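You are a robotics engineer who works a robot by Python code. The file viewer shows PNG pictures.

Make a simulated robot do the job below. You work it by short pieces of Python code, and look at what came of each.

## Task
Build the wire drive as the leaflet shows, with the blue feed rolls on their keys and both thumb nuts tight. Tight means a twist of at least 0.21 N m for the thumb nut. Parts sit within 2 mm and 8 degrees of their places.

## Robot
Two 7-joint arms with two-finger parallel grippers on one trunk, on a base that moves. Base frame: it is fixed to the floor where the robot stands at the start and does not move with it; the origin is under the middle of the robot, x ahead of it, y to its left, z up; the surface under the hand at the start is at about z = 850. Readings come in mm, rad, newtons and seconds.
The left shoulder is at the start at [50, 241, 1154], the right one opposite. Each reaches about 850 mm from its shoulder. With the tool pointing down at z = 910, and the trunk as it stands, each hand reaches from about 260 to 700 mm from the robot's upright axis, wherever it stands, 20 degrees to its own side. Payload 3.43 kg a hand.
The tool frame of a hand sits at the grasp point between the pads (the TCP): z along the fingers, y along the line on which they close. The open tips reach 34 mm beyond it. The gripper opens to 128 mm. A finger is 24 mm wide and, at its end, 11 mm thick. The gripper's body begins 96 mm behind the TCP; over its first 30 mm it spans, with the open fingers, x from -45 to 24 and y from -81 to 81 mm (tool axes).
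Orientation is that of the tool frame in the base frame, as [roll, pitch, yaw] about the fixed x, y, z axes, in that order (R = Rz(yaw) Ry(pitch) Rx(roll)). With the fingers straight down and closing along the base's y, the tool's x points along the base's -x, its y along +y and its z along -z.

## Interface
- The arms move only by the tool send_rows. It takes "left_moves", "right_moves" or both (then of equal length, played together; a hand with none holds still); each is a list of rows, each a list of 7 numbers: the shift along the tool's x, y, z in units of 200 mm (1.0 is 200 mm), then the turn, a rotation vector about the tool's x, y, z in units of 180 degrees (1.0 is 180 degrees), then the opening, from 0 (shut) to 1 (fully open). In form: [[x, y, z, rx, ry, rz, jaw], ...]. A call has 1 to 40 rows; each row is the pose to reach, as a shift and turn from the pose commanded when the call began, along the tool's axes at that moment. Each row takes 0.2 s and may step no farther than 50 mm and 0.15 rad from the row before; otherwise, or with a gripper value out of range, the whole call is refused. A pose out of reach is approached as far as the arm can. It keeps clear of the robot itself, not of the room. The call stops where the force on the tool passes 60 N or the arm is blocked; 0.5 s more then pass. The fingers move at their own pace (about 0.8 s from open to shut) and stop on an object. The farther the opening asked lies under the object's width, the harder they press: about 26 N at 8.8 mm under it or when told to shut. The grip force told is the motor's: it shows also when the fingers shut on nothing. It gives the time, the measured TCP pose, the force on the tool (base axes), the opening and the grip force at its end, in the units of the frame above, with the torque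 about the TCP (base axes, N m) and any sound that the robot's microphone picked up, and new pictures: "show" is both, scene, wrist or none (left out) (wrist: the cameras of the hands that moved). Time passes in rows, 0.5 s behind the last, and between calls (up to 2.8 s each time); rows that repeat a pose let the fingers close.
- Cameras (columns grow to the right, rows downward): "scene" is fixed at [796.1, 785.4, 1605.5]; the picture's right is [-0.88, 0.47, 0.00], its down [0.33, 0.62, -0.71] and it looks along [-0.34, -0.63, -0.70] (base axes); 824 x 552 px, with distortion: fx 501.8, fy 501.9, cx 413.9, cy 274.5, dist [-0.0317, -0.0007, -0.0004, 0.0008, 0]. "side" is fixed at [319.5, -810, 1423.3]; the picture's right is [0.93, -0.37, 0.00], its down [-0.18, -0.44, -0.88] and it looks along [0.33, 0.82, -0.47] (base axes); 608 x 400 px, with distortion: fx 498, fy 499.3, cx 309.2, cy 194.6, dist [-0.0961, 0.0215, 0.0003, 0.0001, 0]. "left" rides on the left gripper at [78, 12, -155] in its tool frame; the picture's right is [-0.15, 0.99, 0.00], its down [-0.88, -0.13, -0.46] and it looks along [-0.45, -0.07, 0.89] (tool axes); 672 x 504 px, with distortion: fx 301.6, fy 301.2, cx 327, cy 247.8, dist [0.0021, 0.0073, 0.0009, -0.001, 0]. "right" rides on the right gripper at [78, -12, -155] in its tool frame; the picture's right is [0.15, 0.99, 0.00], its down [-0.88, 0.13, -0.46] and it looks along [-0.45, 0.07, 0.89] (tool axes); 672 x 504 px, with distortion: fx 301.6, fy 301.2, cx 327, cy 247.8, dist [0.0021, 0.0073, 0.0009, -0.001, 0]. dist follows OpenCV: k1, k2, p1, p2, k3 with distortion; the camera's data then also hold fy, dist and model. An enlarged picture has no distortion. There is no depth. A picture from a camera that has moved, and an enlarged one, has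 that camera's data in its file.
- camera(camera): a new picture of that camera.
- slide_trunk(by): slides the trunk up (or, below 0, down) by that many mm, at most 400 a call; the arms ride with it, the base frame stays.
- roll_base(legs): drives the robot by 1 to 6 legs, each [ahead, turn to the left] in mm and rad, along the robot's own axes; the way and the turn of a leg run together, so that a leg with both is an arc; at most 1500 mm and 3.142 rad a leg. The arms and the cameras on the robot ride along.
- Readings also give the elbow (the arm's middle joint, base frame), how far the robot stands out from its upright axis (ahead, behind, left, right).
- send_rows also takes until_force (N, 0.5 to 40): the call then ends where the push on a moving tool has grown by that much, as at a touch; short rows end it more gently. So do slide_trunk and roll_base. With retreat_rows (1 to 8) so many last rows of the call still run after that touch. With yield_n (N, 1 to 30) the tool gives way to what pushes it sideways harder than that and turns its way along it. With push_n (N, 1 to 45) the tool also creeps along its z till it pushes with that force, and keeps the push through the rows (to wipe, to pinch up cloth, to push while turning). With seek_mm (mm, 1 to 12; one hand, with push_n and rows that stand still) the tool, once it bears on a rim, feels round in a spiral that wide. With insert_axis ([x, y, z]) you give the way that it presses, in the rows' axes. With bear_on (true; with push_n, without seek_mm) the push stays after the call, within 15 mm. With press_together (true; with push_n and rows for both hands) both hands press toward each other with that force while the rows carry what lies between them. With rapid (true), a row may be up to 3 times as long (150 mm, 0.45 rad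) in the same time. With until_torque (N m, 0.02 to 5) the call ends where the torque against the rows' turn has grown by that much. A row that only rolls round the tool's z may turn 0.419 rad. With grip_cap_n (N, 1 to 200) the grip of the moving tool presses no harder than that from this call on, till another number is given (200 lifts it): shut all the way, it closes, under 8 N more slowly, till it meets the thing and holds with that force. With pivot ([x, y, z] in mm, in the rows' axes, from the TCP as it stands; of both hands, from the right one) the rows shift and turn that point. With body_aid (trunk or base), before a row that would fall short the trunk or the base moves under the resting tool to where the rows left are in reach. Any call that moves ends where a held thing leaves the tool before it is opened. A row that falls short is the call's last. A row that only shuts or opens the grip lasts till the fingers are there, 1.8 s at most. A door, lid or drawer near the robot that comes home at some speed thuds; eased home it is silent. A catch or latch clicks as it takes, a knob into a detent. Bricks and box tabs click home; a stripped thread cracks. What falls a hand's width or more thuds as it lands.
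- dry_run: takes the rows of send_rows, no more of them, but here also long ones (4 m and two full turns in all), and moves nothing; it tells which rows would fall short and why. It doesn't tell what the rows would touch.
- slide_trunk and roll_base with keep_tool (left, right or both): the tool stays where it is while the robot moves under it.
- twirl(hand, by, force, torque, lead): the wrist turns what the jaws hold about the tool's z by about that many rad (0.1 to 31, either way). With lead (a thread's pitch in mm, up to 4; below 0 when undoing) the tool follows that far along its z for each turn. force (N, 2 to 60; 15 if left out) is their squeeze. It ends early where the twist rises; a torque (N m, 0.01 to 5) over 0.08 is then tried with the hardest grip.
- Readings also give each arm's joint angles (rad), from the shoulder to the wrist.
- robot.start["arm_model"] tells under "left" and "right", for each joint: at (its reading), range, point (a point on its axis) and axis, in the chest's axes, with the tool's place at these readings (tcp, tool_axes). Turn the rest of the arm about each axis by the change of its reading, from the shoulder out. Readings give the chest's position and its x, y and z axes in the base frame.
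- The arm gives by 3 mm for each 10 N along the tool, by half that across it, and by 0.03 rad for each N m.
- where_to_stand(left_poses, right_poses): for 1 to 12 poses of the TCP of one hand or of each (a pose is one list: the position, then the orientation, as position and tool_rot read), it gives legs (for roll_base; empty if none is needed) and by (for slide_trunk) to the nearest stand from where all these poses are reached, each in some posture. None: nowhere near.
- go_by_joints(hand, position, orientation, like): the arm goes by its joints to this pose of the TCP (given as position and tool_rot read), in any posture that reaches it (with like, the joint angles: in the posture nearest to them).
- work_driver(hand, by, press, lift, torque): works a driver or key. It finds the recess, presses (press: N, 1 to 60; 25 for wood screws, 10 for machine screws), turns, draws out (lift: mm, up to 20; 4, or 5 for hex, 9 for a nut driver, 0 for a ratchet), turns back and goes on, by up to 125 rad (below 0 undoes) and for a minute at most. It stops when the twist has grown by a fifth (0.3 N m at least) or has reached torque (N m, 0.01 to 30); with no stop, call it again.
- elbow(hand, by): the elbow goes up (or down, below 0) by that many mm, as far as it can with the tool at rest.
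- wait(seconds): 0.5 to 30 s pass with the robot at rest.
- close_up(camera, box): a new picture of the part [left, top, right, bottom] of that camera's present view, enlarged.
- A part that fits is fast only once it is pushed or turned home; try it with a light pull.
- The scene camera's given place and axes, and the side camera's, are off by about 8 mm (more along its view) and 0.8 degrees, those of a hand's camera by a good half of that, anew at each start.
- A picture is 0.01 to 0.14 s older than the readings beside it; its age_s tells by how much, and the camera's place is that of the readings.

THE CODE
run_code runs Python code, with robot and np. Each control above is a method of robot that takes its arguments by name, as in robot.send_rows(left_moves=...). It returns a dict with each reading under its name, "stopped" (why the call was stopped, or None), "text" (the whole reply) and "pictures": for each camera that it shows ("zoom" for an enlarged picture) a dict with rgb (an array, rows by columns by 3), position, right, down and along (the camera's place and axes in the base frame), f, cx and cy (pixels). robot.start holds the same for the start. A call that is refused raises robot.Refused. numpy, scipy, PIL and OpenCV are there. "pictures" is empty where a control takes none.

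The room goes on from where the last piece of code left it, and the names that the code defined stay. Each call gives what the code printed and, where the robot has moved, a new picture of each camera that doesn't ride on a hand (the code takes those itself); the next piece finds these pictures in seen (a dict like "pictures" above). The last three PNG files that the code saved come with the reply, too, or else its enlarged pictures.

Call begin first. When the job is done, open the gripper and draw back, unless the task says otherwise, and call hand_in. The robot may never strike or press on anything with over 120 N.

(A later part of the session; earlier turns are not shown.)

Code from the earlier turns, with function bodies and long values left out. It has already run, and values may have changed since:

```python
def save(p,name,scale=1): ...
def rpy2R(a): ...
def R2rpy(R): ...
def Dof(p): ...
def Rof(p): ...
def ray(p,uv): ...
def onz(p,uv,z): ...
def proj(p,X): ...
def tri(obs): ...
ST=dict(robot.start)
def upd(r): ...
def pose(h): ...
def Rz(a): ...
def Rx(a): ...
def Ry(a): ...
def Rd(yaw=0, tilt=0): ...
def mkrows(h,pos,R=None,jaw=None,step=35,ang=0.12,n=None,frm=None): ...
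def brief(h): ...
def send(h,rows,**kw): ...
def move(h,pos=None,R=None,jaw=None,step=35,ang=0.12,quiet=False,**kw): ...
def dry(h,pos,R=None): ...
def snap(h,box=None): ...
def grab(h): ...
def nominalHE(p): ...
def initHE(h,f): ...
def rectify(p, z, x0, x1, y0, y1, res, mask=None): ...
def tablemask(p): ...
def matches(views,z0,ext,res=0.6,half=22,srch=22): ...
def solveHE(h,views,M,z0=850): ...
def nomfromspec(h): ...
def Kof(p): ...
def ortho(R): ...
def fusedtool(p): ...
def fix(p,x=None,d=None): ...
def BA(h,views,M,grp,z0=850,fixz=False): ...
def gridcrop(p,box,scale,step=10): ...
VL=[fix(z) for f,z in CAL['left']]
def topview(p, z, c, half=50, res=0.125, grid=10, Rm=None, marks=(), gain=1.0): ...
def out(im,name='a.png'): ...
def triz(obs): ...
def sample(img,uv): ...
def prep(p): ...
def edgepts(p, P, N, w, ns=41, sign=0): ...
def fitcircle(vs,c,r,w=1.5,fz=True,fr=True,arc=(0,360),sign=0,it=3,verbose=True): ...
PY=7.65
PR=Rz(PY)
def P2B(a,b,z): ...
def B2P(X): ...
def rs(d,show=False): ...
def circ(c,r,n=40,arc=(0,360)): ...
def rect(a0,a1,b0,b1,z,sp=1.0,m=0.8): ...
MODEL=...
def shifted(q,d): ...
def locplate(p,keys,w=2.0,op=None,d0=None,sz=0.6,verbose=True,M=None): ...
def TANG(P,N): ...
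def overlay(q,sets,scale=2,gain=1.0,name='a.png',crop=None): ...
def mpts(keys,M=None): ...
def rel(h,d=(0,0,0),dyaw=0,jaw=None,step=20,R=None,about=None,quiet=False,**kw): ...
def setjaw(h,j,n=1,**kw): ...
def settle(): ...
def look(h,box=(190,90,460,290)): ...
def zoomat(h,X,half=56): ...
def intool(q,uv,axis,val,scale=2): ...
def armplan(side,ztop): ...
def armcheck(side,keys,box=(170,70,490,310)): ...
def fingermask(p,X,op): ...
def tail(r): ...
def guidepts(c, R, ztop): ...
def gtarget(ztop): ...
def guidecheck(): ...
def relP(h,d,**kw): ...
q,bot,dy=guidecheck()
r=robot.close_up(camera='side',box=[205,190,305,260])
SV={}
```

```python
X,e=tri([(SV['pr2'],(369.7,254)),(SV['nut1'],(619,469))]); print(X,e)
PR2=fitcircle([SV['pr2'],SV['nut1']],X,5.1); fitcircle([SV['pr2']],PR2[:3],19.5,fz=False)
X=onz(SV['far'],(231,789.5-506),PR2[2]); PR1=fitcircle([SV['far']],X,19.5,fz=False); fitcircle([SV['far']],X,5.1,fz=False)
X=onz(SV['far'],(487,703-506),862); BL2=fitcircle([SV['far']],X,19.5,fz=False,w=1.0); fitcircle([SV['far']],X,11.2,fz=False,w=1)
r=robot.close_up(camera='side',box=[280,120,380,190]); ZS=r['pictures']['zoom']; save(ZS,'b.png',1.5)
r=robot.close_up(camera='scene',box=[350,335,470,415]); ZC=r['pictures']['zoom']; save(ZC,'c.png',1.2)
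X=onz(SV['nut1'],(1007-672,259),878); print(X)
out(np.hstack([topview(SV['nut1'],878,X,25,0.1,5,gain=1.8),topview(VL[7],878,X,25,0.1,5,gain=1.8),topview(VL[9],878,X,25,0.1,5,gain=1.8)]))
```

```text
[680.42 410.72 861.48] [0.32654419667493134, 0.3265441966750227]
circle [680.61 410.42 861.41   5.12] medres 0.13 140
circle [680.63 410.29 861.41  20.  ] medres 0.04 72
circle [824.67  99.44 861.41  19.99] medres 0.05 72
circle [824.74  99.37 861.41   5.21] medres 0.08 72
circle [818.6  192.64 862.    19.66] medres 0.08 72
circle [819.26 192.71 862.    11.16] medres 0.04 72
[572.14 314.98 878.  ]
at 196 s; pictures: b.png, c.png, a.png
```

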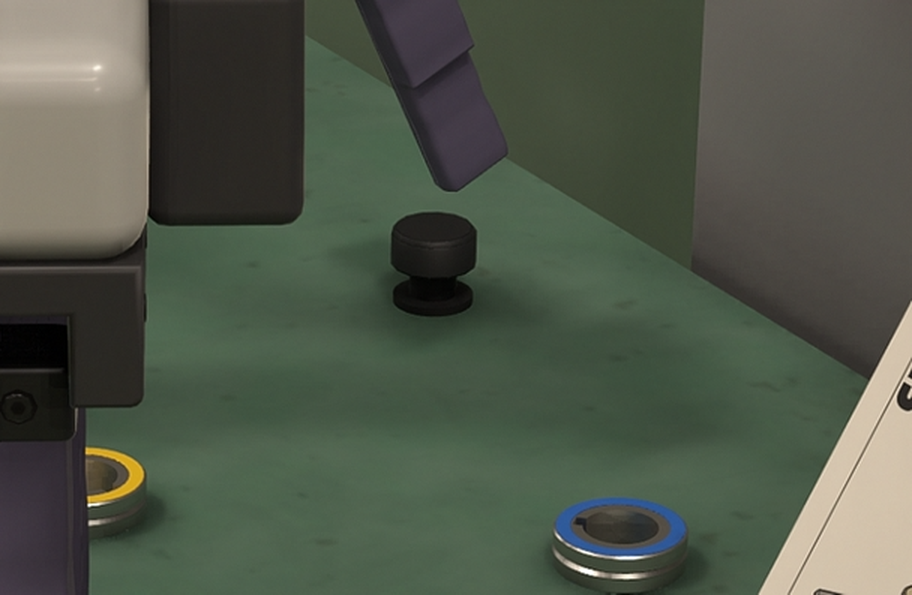

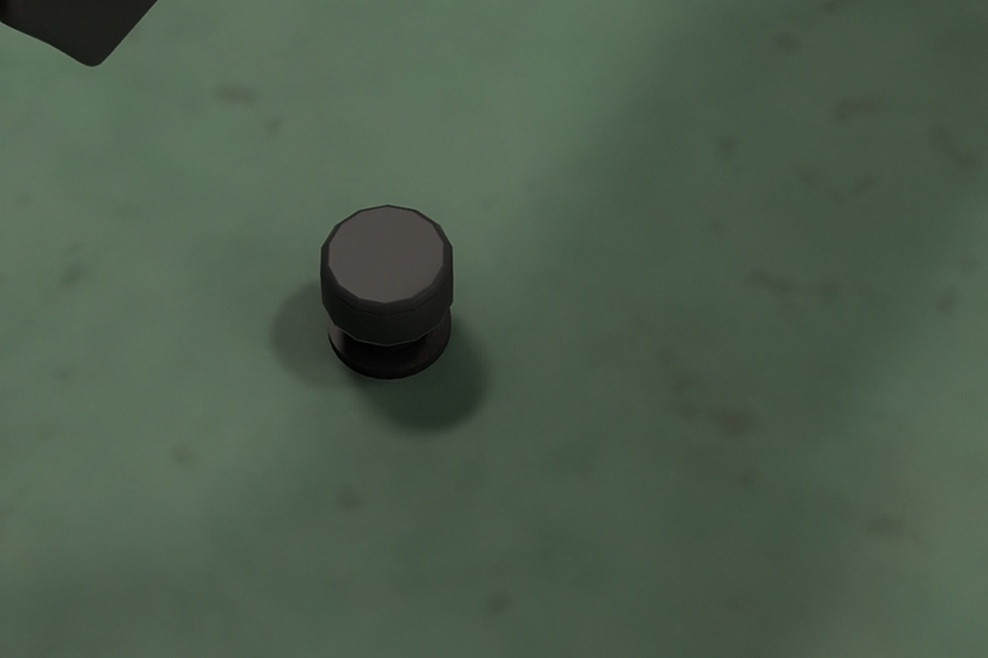

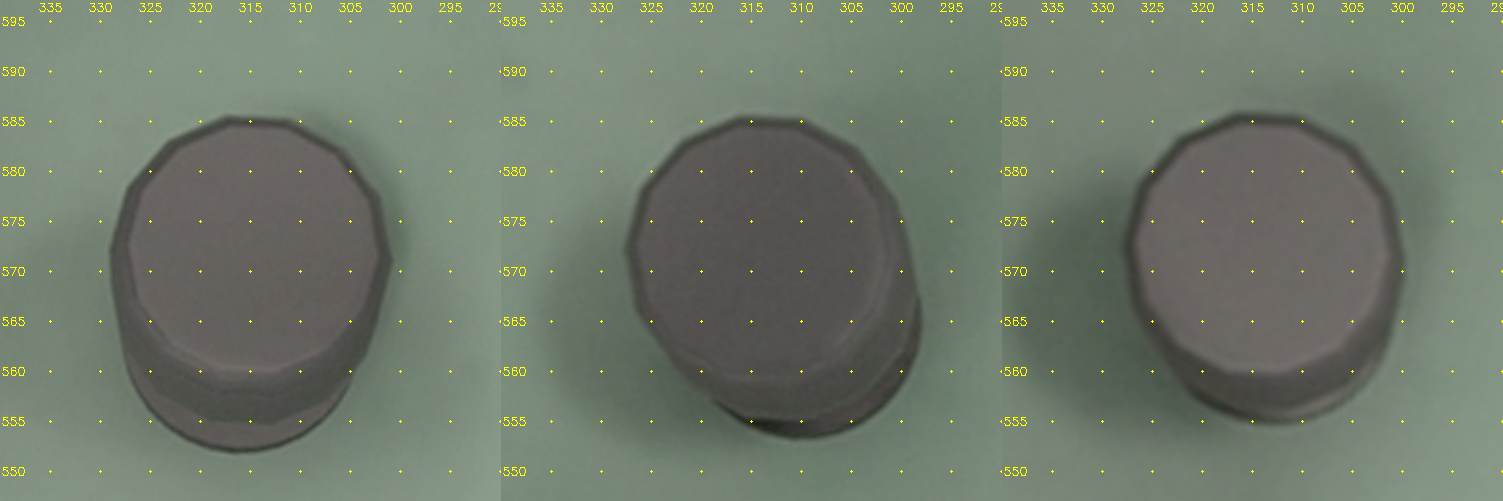

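```python
X=onz(SV['nut2'],(1015-672,763-506),878); print(X)
N2=fitcircle([SV['nut2']],X,12.4,fz=False,fr=False,w=1.0)
R=Rd(12,25); tgt=np.r_[N2[:2],872]-R@np.array([0,0,25.]); print(tgt)
dry('left',tgt,R)
move('left',tgt+[0,0,35],R,jaw=0.42,step=15); settle()
p=fix(look('left',(250,150,410,270)))
N2=fitcircle([p],N2[:3],12.4,fz=False,fr=False,w=1.5)
overlay(p,[(circ(N2[:3],12.4)[0],(0,255,255)),(circ(np.r_[N2[:2],850],13.5)[0],(0,255,0))],gain=1.6,scale=1.5)
```

```text
[841.65 390.36 878.  ]
circle [841.68 390.29 878.    12.4 ] medres 0.12 67
[831.34 388.09 894.66]
every row is in reach
left p [831.8 388.  929.7] rpy [-179.85   24.98 -168.11] F [0.0, 0.5, -0.1] M [0.04, -0.01, 0.0] open 53.5 grip 0.0 stop None t 197.2
circle [843.47 391.17 878.    12.4 ] medres 0.18 68
at 198 s; pictures: scene, side, a.png
```

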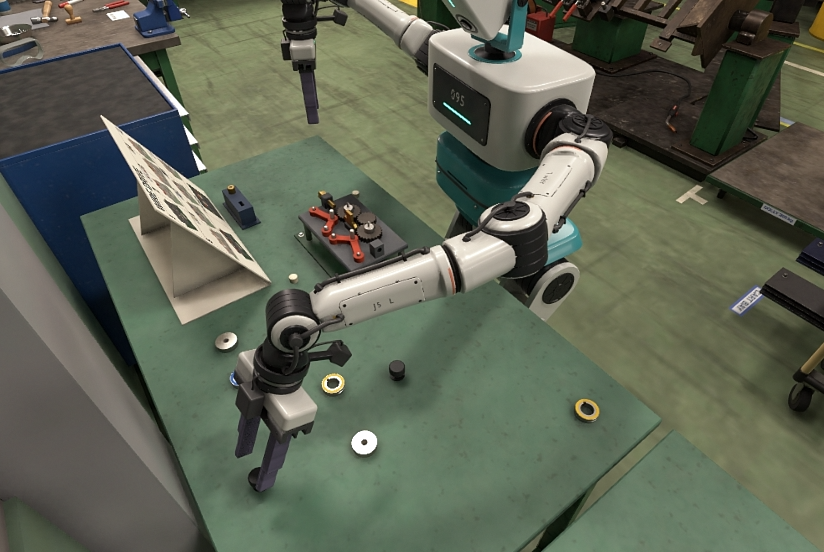

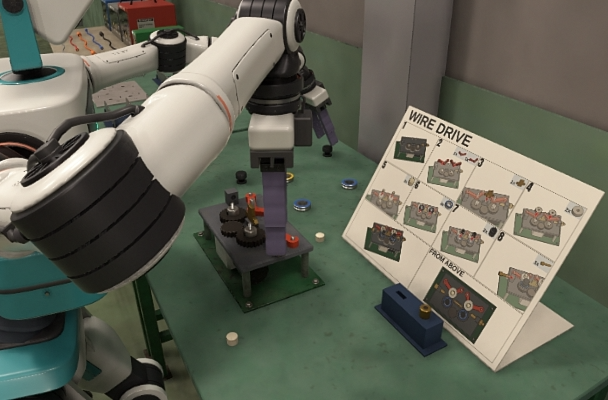

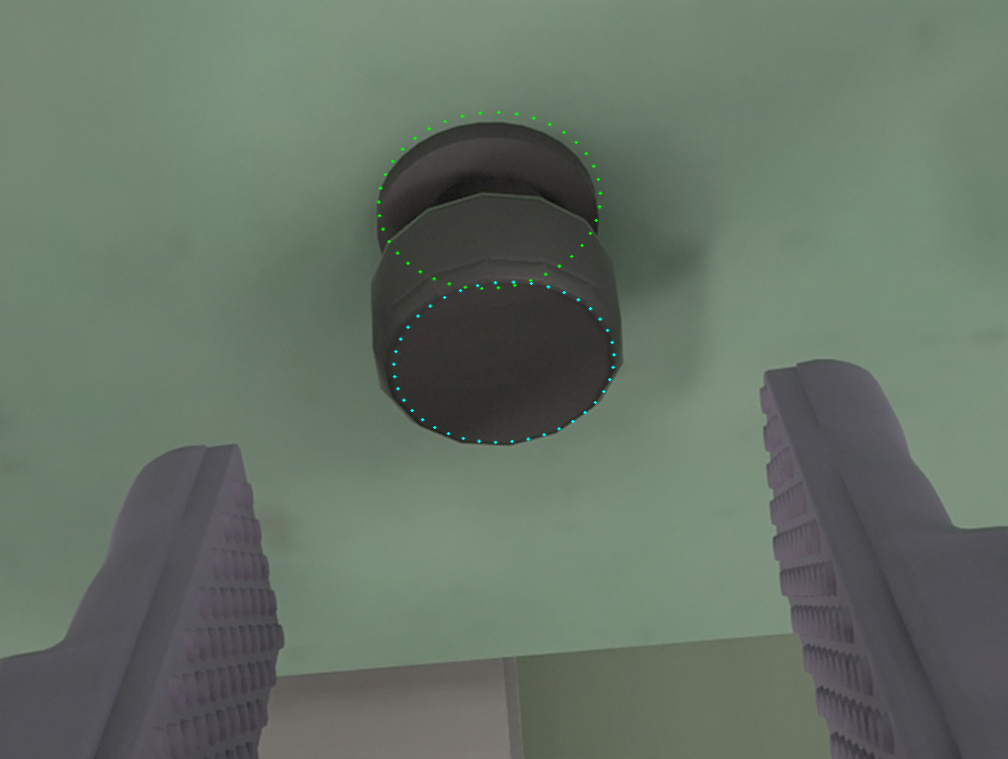

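```python
def setdown(h,xy,zref,yaw,tilt,openj,lift=45,force=3.0):
    R=Rd(yaw,tilt)
    move(h,[xy[0],xy[1],zref+lift],R,step=25,quiet=True)
    move(h,[xy[0],xy[1],zref+5],R,step=8,quiet=True)
    r=rel(h,[0,0,-9],step=0.7,until_force=force,quiet=True); brief(h)
    setjaw(h,openj,n=2)
    rel(h,[0,0,lift],step=10,quiet=True)
tgt=np.array([845,391.2,870.5])-R@np.array([0,0,25.])
rel('left',tgt-p['ft'],step=7)
setjaw('left',0.0,n=2); zref=pose('left')[0][2]
rel('left',[0,0,50],step=8)
p=fix(look('left',(250,150,410,270))); save(p,'a.png')
setdown('left',(520,420),zref,12,25,0.4)
p=fix(look('left',(250,150,410,270))); save(p,'b.png')
```

```text
left p [834.6 388.7 893.4] rpy [-179.91   25.04 -167.93] F [-0.2, 0.0, -0.3] M [-0.01, 0.0, -0.04] open 53.5 grip 0.1 stop None t 199.3
left p [834.9 388.3 893.5] rpy [ 179.74   24.75 -168.16] F [0.4, 0.0, 0.5] M [0.01, -0.01, 0.04] open 27.6 grip 25.6 stop None t 200.4
left p [834.1 387.9 941.2] rpy [ 179.79   24.87 -168.16] F [0.0, 0.3, 0.0] M [0.03, -0.02, 0.04] open 27.6 grip 25.0 stop None t 202.3
TEXT: time: 209.6 | stopped: stopped in row 11 (left hand): the force on the tool changed by as much as was asked; the commanded pose now lies on the row's line, as far along as the tool got
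left p [519.6 421.5 892. ] rpy [-180.02   25.21 -168.22] F [0.4, -0.2, 0.8] M [0.02, -0.01, -0.02] open 27.6 grip 26.8 stop stopped in row 11 (left hand): the force on the tool changed by as much as was asked; the commanded pose now lies on the row's line, as far along as the tool got t 209.6
left p [519.6 421.5 892. ] rpy [-180.02   25.21 -168.22] F [0.0, -0.9, 0.5] M [-0.02, 0.0, -0.03] open 51.7 grip 0.0 stop None t 210.6
at 212 s; pictures: scene, side, a.png, b.png
```

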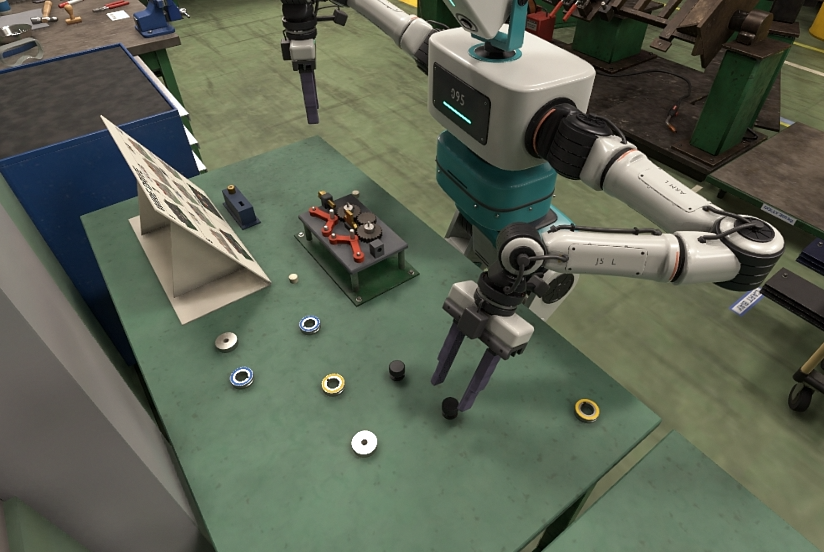

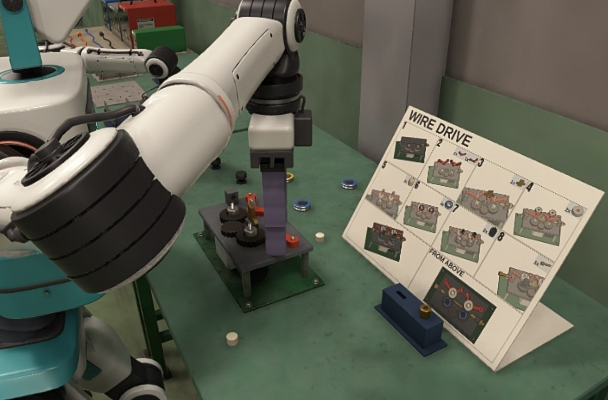

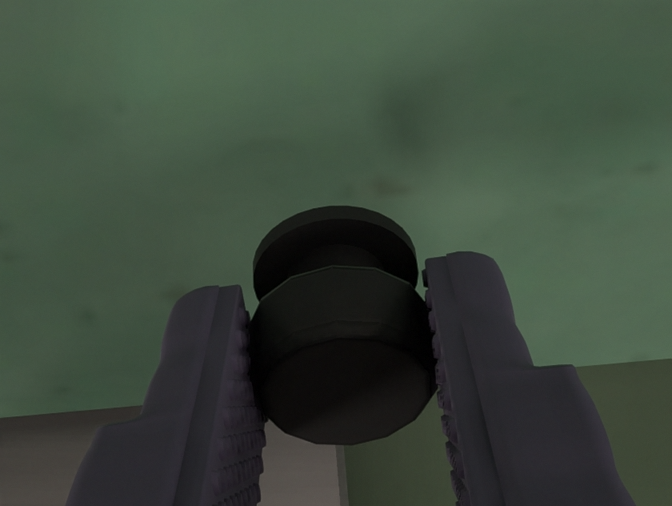

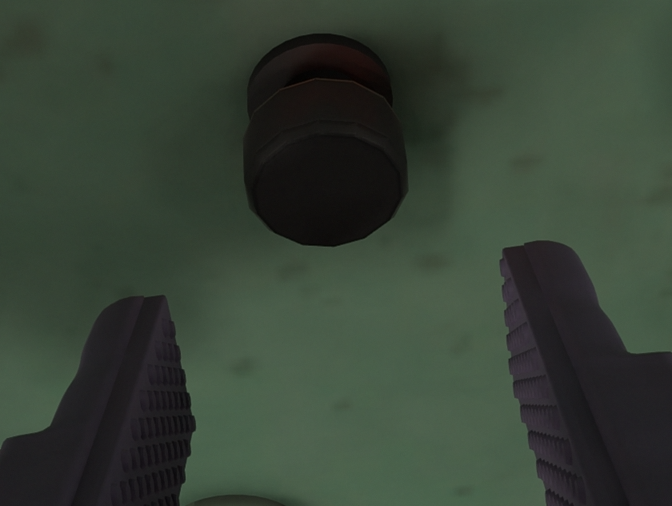

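```python
R=Rd(-8,20)
def disctgt(c,R): return np.r_[c[:2],854.3]-R@np.array([4.,0,34])
tgt=disctgt(PR1,R); print(tgt)
move('left',[600,300,990],R,jaw=0.46,quiet=True)
dry('left',tgt,R)
move('left',tgt+[-20,10,70],R,quiet=True,step=30)
move('left',tgt+[0,0,25],R,step=10); settle()
p=fix(look('left',(230,135,430,285)))
c=fitcircle([p],PR1[:3],20,fz=False,fr=False,w=2.5)
overlay(p,[(circ(c[:3],20)[0],(0,255,255)),(circ(np.r_[c[:2],850],20)[0],(0,255,0))],gain=1.6,scale=1.5)
```

```text
[816.88 100.53 887.62]
every row is in reach
left p [815.9 102.4 912.6] rpy [179.91  20.23 171.72] F [-1.1, -0.2, -1.0] M [0.0, 0.0, -0.01] open 58.6 grip 0.0 stop None t 217.5
circle [824.23 100.09 861.41  20.  ] medres 0.06 72
at 218 s; pictures: scene, side, a.png
```

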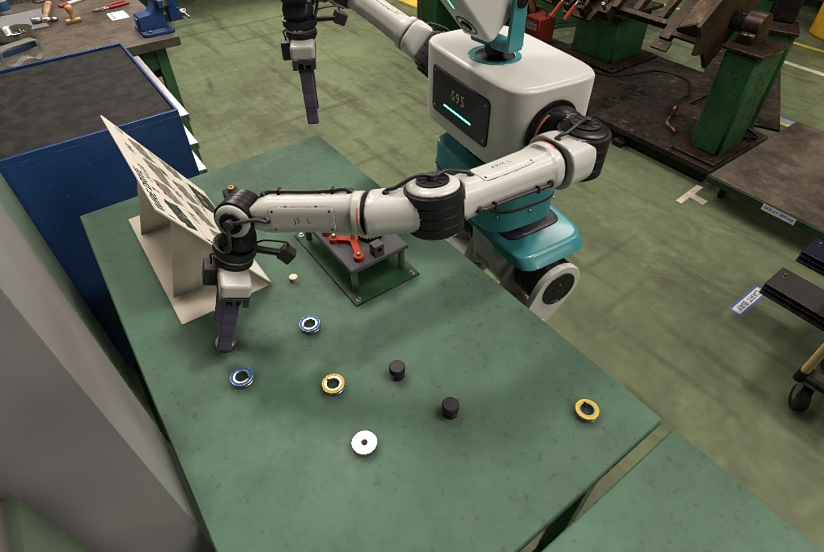

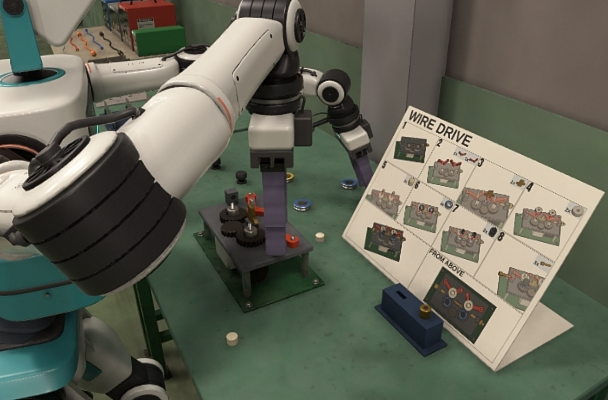

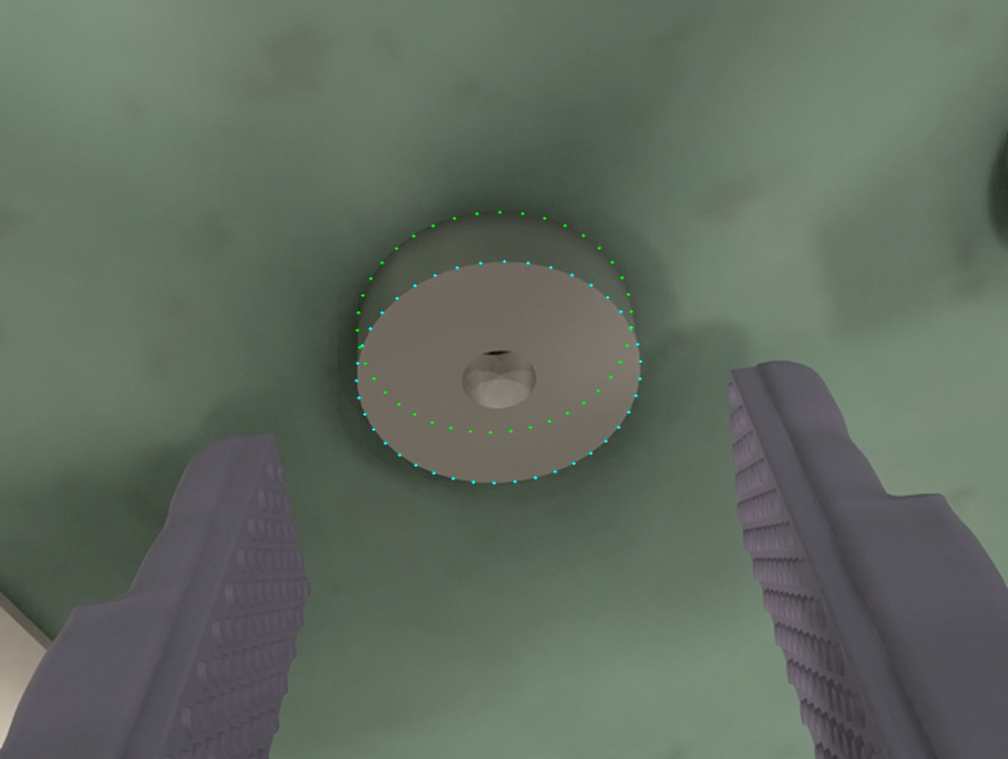

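```python
rel('left',disctgt(c,R)-p['ft'],step=4,until_force=4)
setjaw('left',0.0,n=2); zref=pose('left')[0][2]
rel('left',[0,0,20],step=4,quiet=True); rel('left',[-30,15,30],step=10)
p=fix(look('left',(230,135,430,285))); save(p,'a.png')
assert ST['left_opening']>35
setdown('left',(560,220),zref,-8,20,0.44)
p=fix(look('left',(230,135,430,285))); save(p,'b.png')
```

```text
left p [816.  101.8 887.4] rpy [179.91  20.23 171.72] F [-0.1, 0.8, 0.2] M [-0.03, 0.02, 0.0] open 58.6 grip 0.1 stop None t 219.8
left p [816.1 101.7 887.4] rpy [179.68  20.28 171.72] F [-0.6, -0.4, -0.2] M [0.0, -0.02, 0.0] open 38.8 grip 26.0 stop None t 221.0
left p [787.8 116.7 938.3] rpy [179.79  20.28 171.72] F [0.6, 0.1, -0.8] M [-0.01, 0.0, 0.02] open 38.8 grip 26.2 stop None t 223.9
TEXT: time: 230.5 | stopped: stopped in row 10 (left hand): the force on the tool changed by as much as was asked; the commanded pose now lies on the row's line, as far along as the tool got
left p [559.8 221.1 887.8] rpy [-179.91   20.17  171.83] F [0.0, 0.1, 0.2] M [0.04, 0.0, -0.03] open 38.8 grip 25.7 stop stopped in row 10 (left hand): the force on the tool changed by as much as was asked; the commanded pose now lies on the row's line, as far along as the tool got t 230.5
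left p [559.8 221.1 887.8] rpy [-179.91   20.17  171.72] F [0.2, -0.3, 0.0] M [0.02, 0.0, -0.02] open 56.6 grip 0.0 stop None t 231.2
at 233 s; pictures: scene, side, a.png, b.png
```

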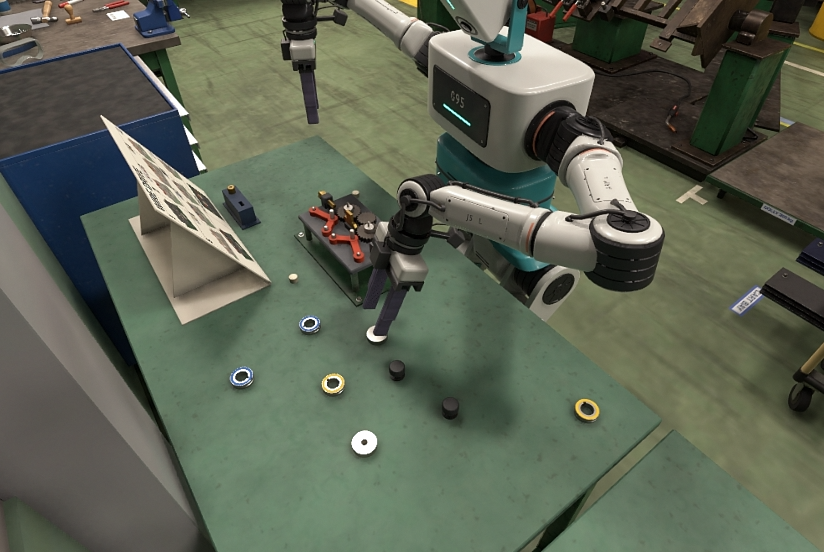

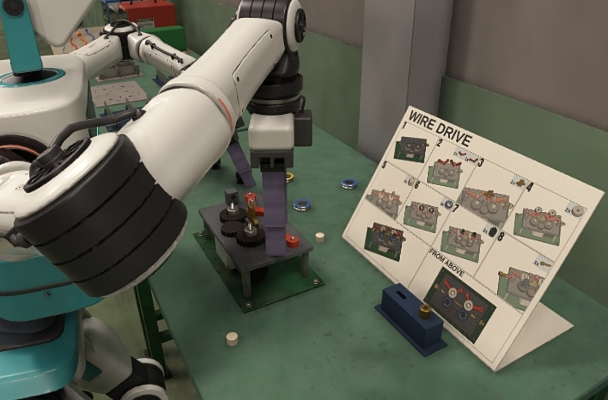

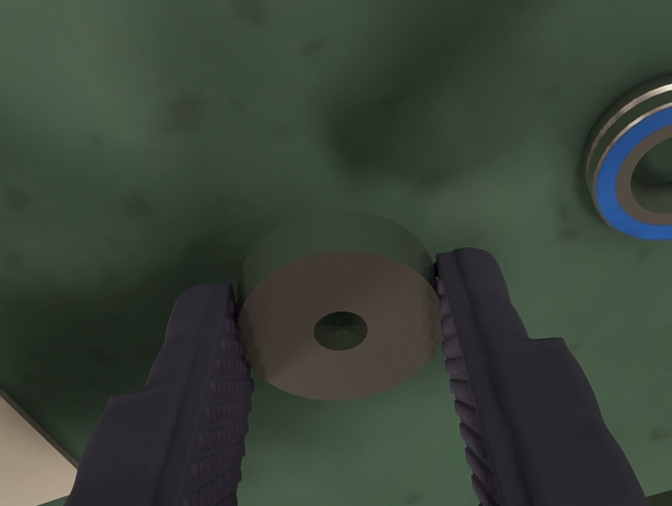

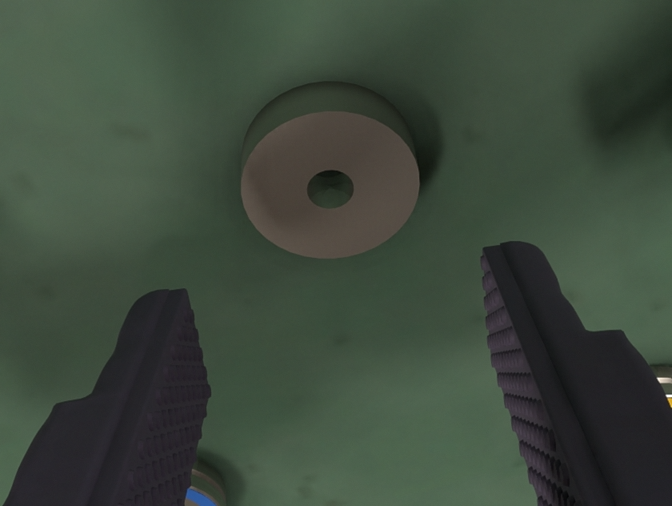

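```python
c0=fitcircle([p],onz(p,(330.5,188),861.4),20,fz=False,fr=False,w=2.5)
move('left',[560,200,1040],Rd(PY),jaw=1.0,quiet=True)
AX=[]
for pos,yaw in [(P2B(25,0,1030),PY),(P2B(10,0,1030),PY-90)]:
    move('left',pos,Rd(yaw),quiet=True); settle()
    q=locplate(look('left',(210,110,450,290)),['hubL','hubR','iL','iR','oL','oR','block','studL','studR'],w=2.5); AX.append(q)
for k,s in(('axL',1),('axR',-1)):
    for q in AX: print(k,B2P(fitcircle([q],P2B(19,42*s,958.3),3.5,fz=False,fr=True,w=1.0,verbose=False)))
    c=fitcircle(AX,P2B(19,42*s,958.3),3.5,w=1.0); print(k,B2P(c))
overlay(AX[0],[(mpts(MODEL),(0,255,255))],gain=1.4,scale=1.5); overlay(AX[1],[(mpts(MODEL),(0,255,255))],gain=1.4,scale=1.5,name='b.png')
```

```text
circle [567.59 219.73 861.4   20.  ] medres 0.03 72
loc d [-1.04 -0.94  0.82] med 0.14 {'hubL': (60, 0.09), 'hubR': (59, 0.17), 'iL': (19, 0.2), 'iR': (20, 0.16), 'studL': (16, 0.14), 'studR': (16, 0.08)}
loc d [-0.01 -0.38  0.65] med 0.17 {'hubL': (60, 0.18), 'hubR': (54, 0.21), 'iL': (19, 0.1), 'iR': (20, 0.09), 'studL': (16, 0.06), 'studR': (15, 0.22)}
axL [ 19.26  41.91 958.3 ]
axL [ 19.45  42.03 958.3 ]
circle [524.91  24.09 956.6    3.87] medres 0.11 142
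axL [ 19.43  42.03 956.6 ]
axR [ 19.22 -41.81 958.3 ]
axR [ 19.75 -41.65 958.3 ]
circle [536.39 -59.28 957.35   3.71] medres 0.09 140
axR [ 19.71 -42.12 957.35]
at 241 s; pictures: scene, side, a.png, b.png
```

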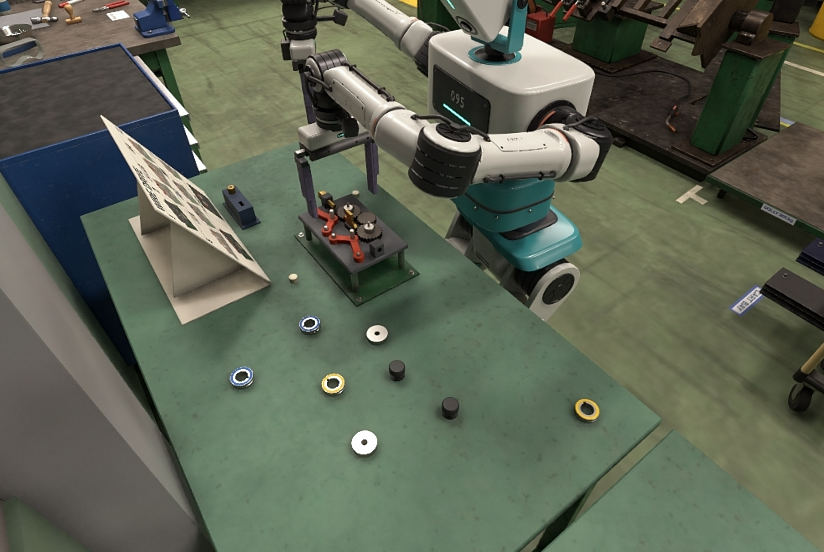

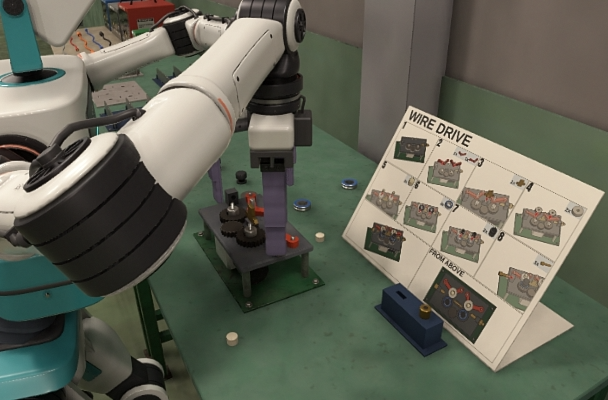

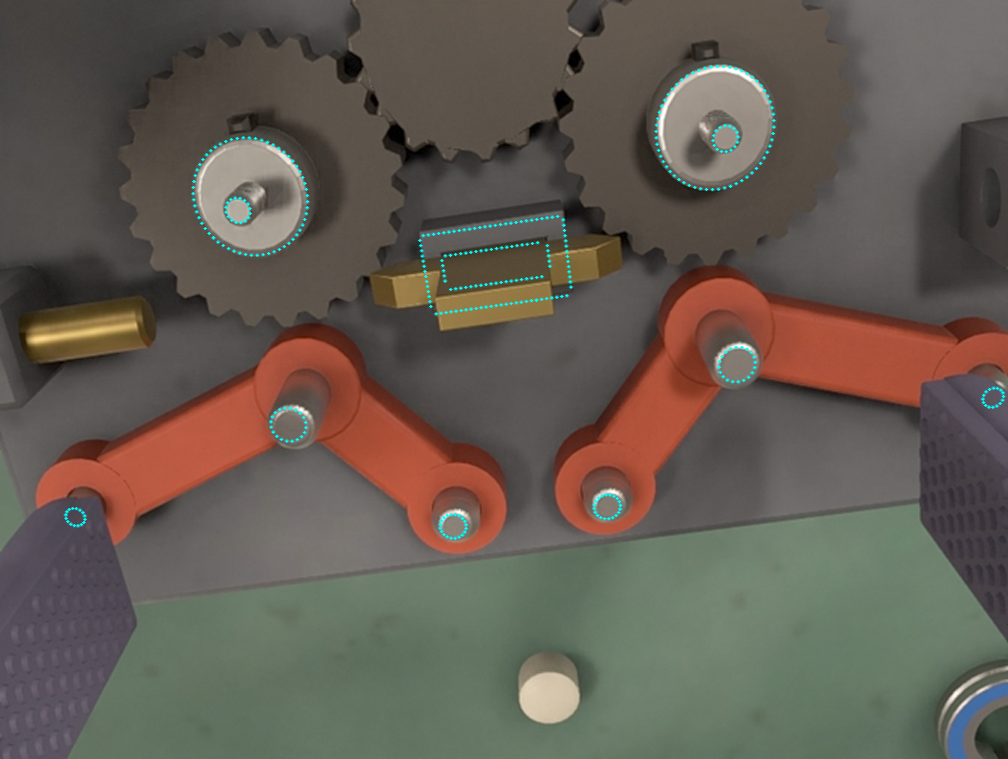

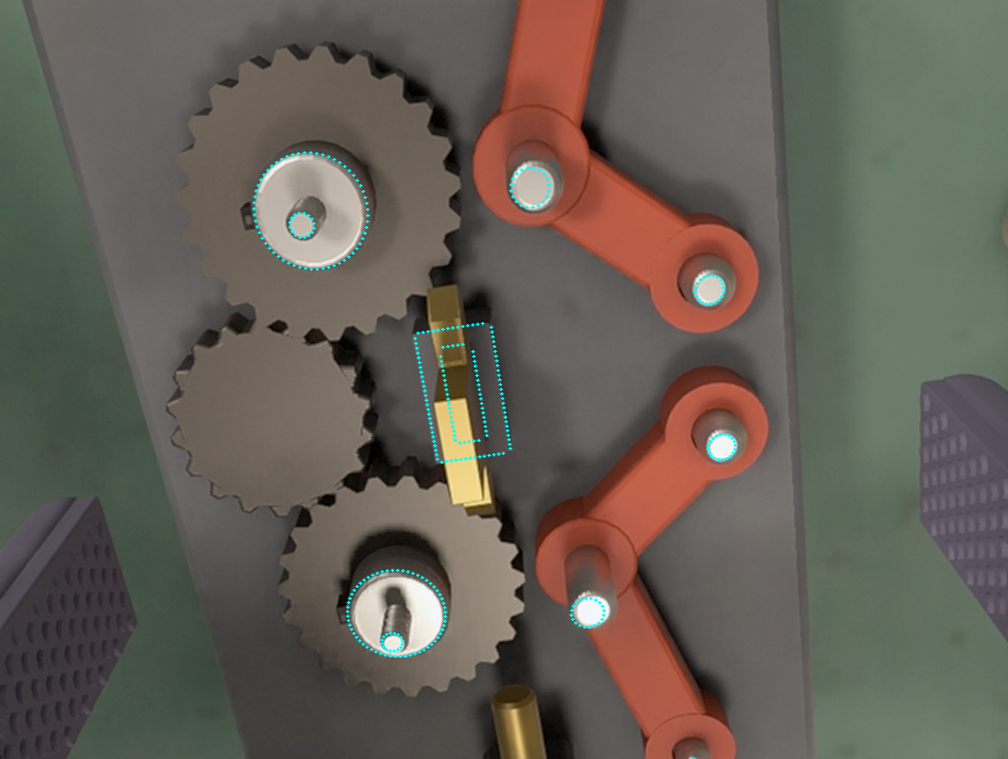

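```python
MODEL['axL']=circ((19.3,42,958.3),3.6,20); MODEL['axR']=circ((19.4,-41.9,958.3),3.6,20)
MODEL['tab']=rect(-3.1,2.6,-10,10,969.2,0.6)
BOX=(240,140,420,275)
def pickround(h,c,r,yaw,ztip,openmm,xoff=0.0,hover=25,fitr=None,arc=(0,360),name='a.png',cap=None):
    R=Rd(yaw); fitr=r if fitr is None else fitr
    yo=-1.0 if h=='right' else 0.1
    def tg(c): return np.r_[c[:2],ztip+34]-R@np.array([xoff,yo,0])
    move(h,tg(c)+[0,0,hover+25],R,jaw=openmm/128,quiet=True)
    move(h,tg(c)+[0,0,hover],R,step=8,quiet=True); settle()
    p=fix(look(h,BOX)); c=fitcircle([p],c[:3],fitr,fz=False,fr=False,w=2.5,arc=arc)
    rel(h,tg(c)-p['ft'],step=4,until_force=4); settle()
    setjaw(h,0.0,n=2); settle()
    p=fix(look(h,BOX)); c=fitcircle([p],c[:3],fitr,fz=False,fr=False,w=2.0,arc=arc)
    ih=p['fR'].T@(c[:3]-p['ft']); print('in hand',ih,'tcp',p['ft'])
    overlay(p,[(circ(c[:3],fitr)[0],(0,255,255))],gain=1.5,scale=1.3,name=name)
    return ih
def roundcheck(h,ih,fitr,tgt,keys,box=(190,100,470,310),arc=(0,360),name='b.png',extra=(),w=1.5):
    q=locplate(look(h,box),keys)
    z=fix(look(h,BOX)); z=shifted(z,q['d'])
    c=fitcircle([z],z['ft']+z['fR']@ih,fitr,fz=False,fr=False,w=w,arc=arc,verbose=False)[:3]
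    ih2=z['fR'].T@(c-z['ft']); cp=B2P(c); e=np.array(tgt[:2])-cp[:2]
    print('in hand',ih2,'top at',cp,'err',e,'tilt',np.degrees((PR.T@z['fR'][:,2])[:2]))
    overlay(q,[(mpts(keys),(0,255,255)),(circ(c,fitr)[0],(0,255,0))]+list(extra),gain=1.4,scale=1.6,name=name)
    return e,cp,ih2,z
move('left',[540,150,1040],Rd(PY),quiet=True)
ih=pickround('left',c0,20,PY,852.5,56,xoff=3,fitr=5.15)
rel('left',[0,0,20],step=5,quiet=True); move('left',[560,200,1040],step=25,quiet=True)
R=Rd(PY)
move('left',P2B(19.4,-41.9,1010)-R@ih,R,step=25,quiet=True)
move('left',P2B(19.4,-41.9,984)-R@ih,R,step=8); settle()
KR=['hubL','hubR','studL','studR','iL','iR','oR','axL','tab']
e,cp,ih,z=roundcheck('left',ih,5.15,(19.4,-41.9),KR)
```

```text
circle [567.51 219.97 861.4    5.15] medres 0.06 72
left p [570.2 220.1 885.5] rpy [ 179.62    0.   -172.23] F [0.3, -0.7, 0.4] M [0.0, 0.02, 0.01] open 56.1 grip 0.2 stop None t 249.0
left p [570.1 220.  885.8] rpy [ 179.62    0.06 -172.23] F [1.7, -0.2, 0.8] M [0.0, 0.02, -0.03] open 39.1 grip 25.7 stop None t 251.1
circle [567.07 219.72 861.4    5.15] medres 0.05 72
in hand [ 3.48  0.27 23.95] tcp [570.55 219.76 885.35]
left p [ 539.1  -58.  1006.7] rpy [ 180.02    0.17 -172.23] F [0.7, 0.0, -0.9] M [0.0, -0.01, -0.01] open 39.1 grip 25.9 stop None t 258.4
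loc d [-0.11 -0.64  1.19] med 0.14 {'hubL': (59, 0.16), 'hubR': (57, 0.22), 'studL': (16, 0.11), 'studR': (16, 0.21), 'iL': (20, 0.19), 'oR': (16, 0.1), 'axL': (19, 0.14), 'tab': (76, 0.07)}
in hand [ 3.48  0.3  23.95] top at [ 19.5  -41.85 983.22] err [-0.1  -0.05] tilt [ 0.18 -0.09]
at 259 s; pictures: scene, side, a.png, b.png
```

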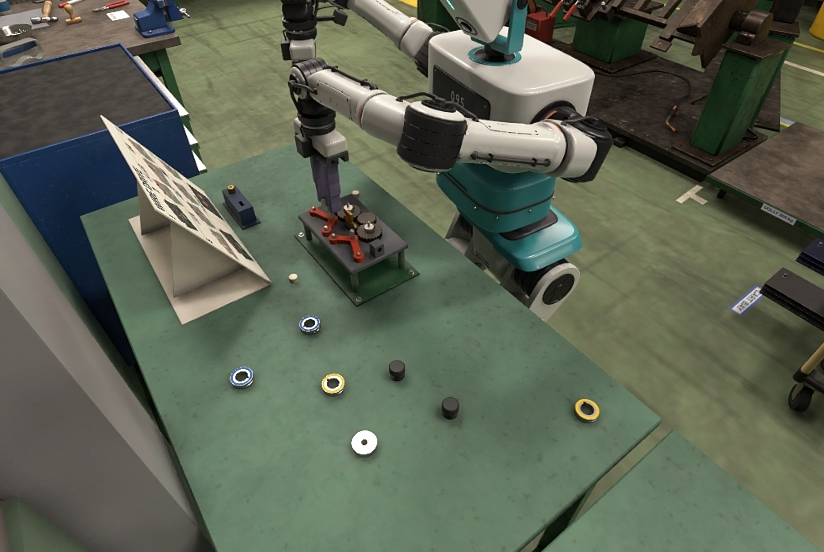

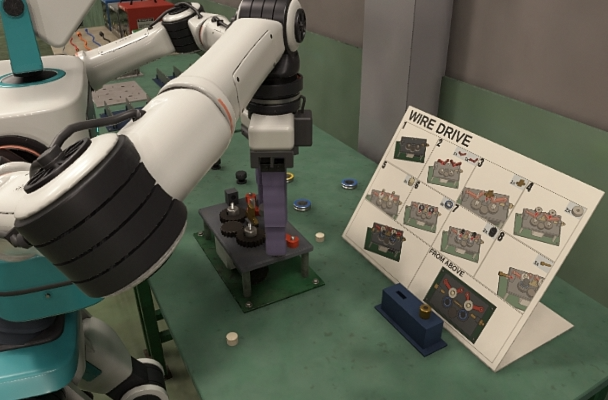

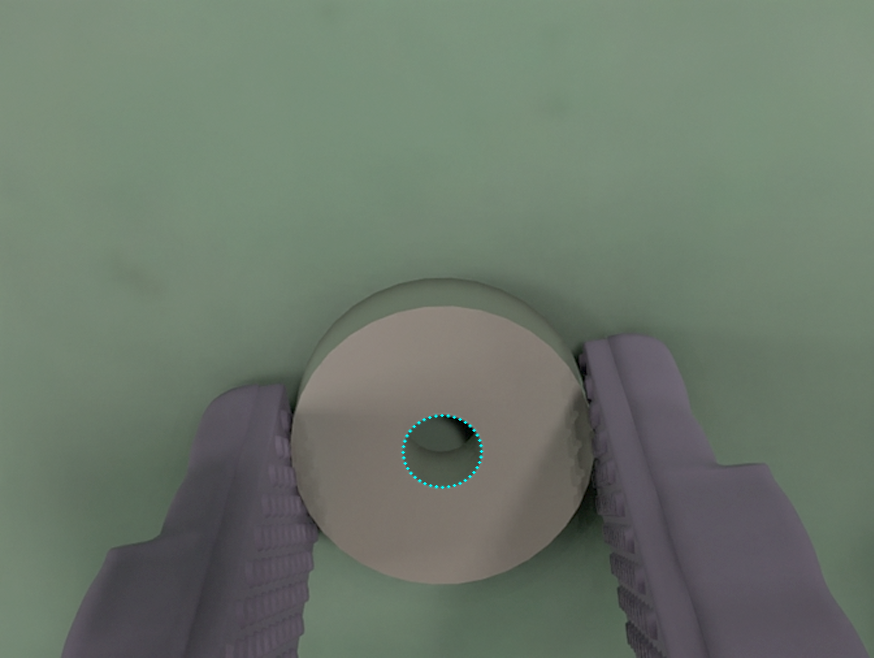

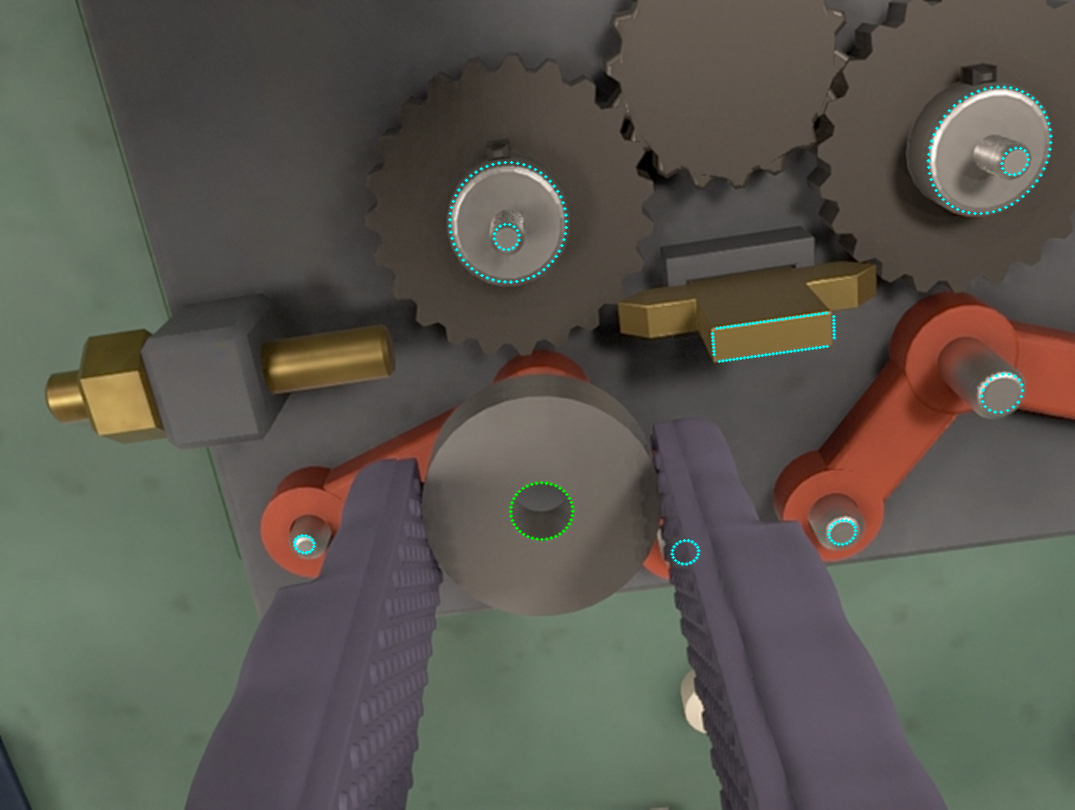

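```python
def approach(h,ih,fitr,tgt,keys,ztop,tol=0.35,n=3,**kw):
    e,cp,ih,z=roundcheck(h,ih,fitr,tgt,keys,**kw)
    for i in range(n):
        if np.linalg.norm(e)<tol and abs(cp[2]-ztop)<1.5: break
        g=1.0 if i==0 else 0.8
        relP(h,[g*e[0],g*e[1],min(ztop-cp[2],0.3) if abs(cp[2]-ztop)>0.7 else -0.2],step=3,quiet=True); settle()
        e,cp,ih,z=roundcheck(h,ih,fitr,tgt,keys,**kw)
    return e,cp,ih,z
e,cp,ih,z=approach('left',ih,5.15,(19.4,-41.9),KR,958.3+11.4+2.5)
if np.linalg.norm(e)<0.8:
    r=rel('left',[0,0,-(cp[2]-949.4)-3],step=0.8,until_force=5.0); tail(r); settle(); brief('left')
    e,cp,ih,z=roundcheck('left',ih,20,(19.4,-41.9),KR)
```

```text
loc d [-0.09 -0.58  1.13] med 0.14 {'hubL': (58, 0.14), 'hubR': (57, 0.23), 'studL': (16, 0.13), 'studR': (16, 0.24), 'iL': (19, 0.19), 'oR': (16, 0.08), 'axL': (18, 0.15), 'tab': (76, 0.07)}
in hand [ 3.49  0.31 23.95] top at [ 19.52 -41.78 983.15] err [-0.12 -0.12] tilt [ 0.18 -0.09]
loc d [-1.02 -0.94  0.53] med 0.13 {'hubL': (50, 0.08), 'hubR': (59, 0.24), 'studL': (16, 0.12), 'studR': (14, 0.13), 'iL': (19, 0.29), 'oR': (15, 0.13), 'axL': (19, 0.13), 'tab': (74, 0.11)}
in hand [ 3.44  0.31 23.95] top at [ 19.75 -42.4  972.57] err [-0.35  0.5 ] tilt [ 0.21 -0.09]
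loc d [-0.22 -0.95  0.5 ] med 0.16 {'hubL': (52, 0.18), 'hubR': (59, 0.25), 'studL': (16, 0.13), 'studR': (16, 0.19), 'iL': (19, 0.15), 'oR': (16, 0.07), 'axL': (19, 0.25), 'tab': (76, 0.12)}
in hand [ 3.44  0.29 23.95] top at [ 18.84 -41.48 972.55] err [ 0.56 -0.42] tilt [ 0.23 -0.05]
loc d [-0.23 -0.97  0.49] med 0.16 {'hubL': (55, 0.18), 'hubR': (60, 0.23), 'studL': (16, 0.13), 'studR': (16, 0.23), 'iL': (19, 0.17), 'oR': (16, 0.09), 'axL': (20, 0.24), 'tab': (76, 0.09)}
in hand [ 3.45  0.28 23.95] top at [ 18.87 -41.52 972.53] err [ 0.53 -0.38] tilt [ 0.22 -0.05]
TEXT: time: 269.4 | stopped: stopped in row 33 (left hand): the force on the tool changed by as much as was asked; the commanded pose now lies on the row's line, as far along as the tool got
left p [539.9 -58.6 973.1] rpy [-179.91    0.23 -172.23] F [0.5, -0.7, -0.6] M [0.0, -0.02, -0.01] open 39.1 grip 25.5 stop stopped in row 33 (left hand): the force on the tool changed by as much as was asked; the commanded pose now lies on the row's line, as far along as the tool got t 269.4
>> stopped in row 33 (left hand): the force on the tool changed by as much as was asked; the commanded pose now lies on the row's line, as far along as the tool got
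left p [539.9 -58.6 973.1] rpy [-179.91    0.17 -172.23] F [0.9, -0.9, -0.8] M [-0.04, 0.05, 0.04] open 39.1 grip 26.1 stop None t 269.9
loc d [-0.14 -0.3  -0.26] med 0.09 {'hubL': (30, 0.08), 'hubR': (57, 0.2), 'studR': (15, 0.22), 'iL': (20, 0.21), 'axL': (7, 0.1), 'tab': (76, 0.05)}
in hand [ 3.48  0.22 23.95] top at [ 20.09 -41.55 948.16] err [-0.69 -0.35] tilt [ 0.11 -0.07]
at 270 s; pictures: scene, side, b.png
```

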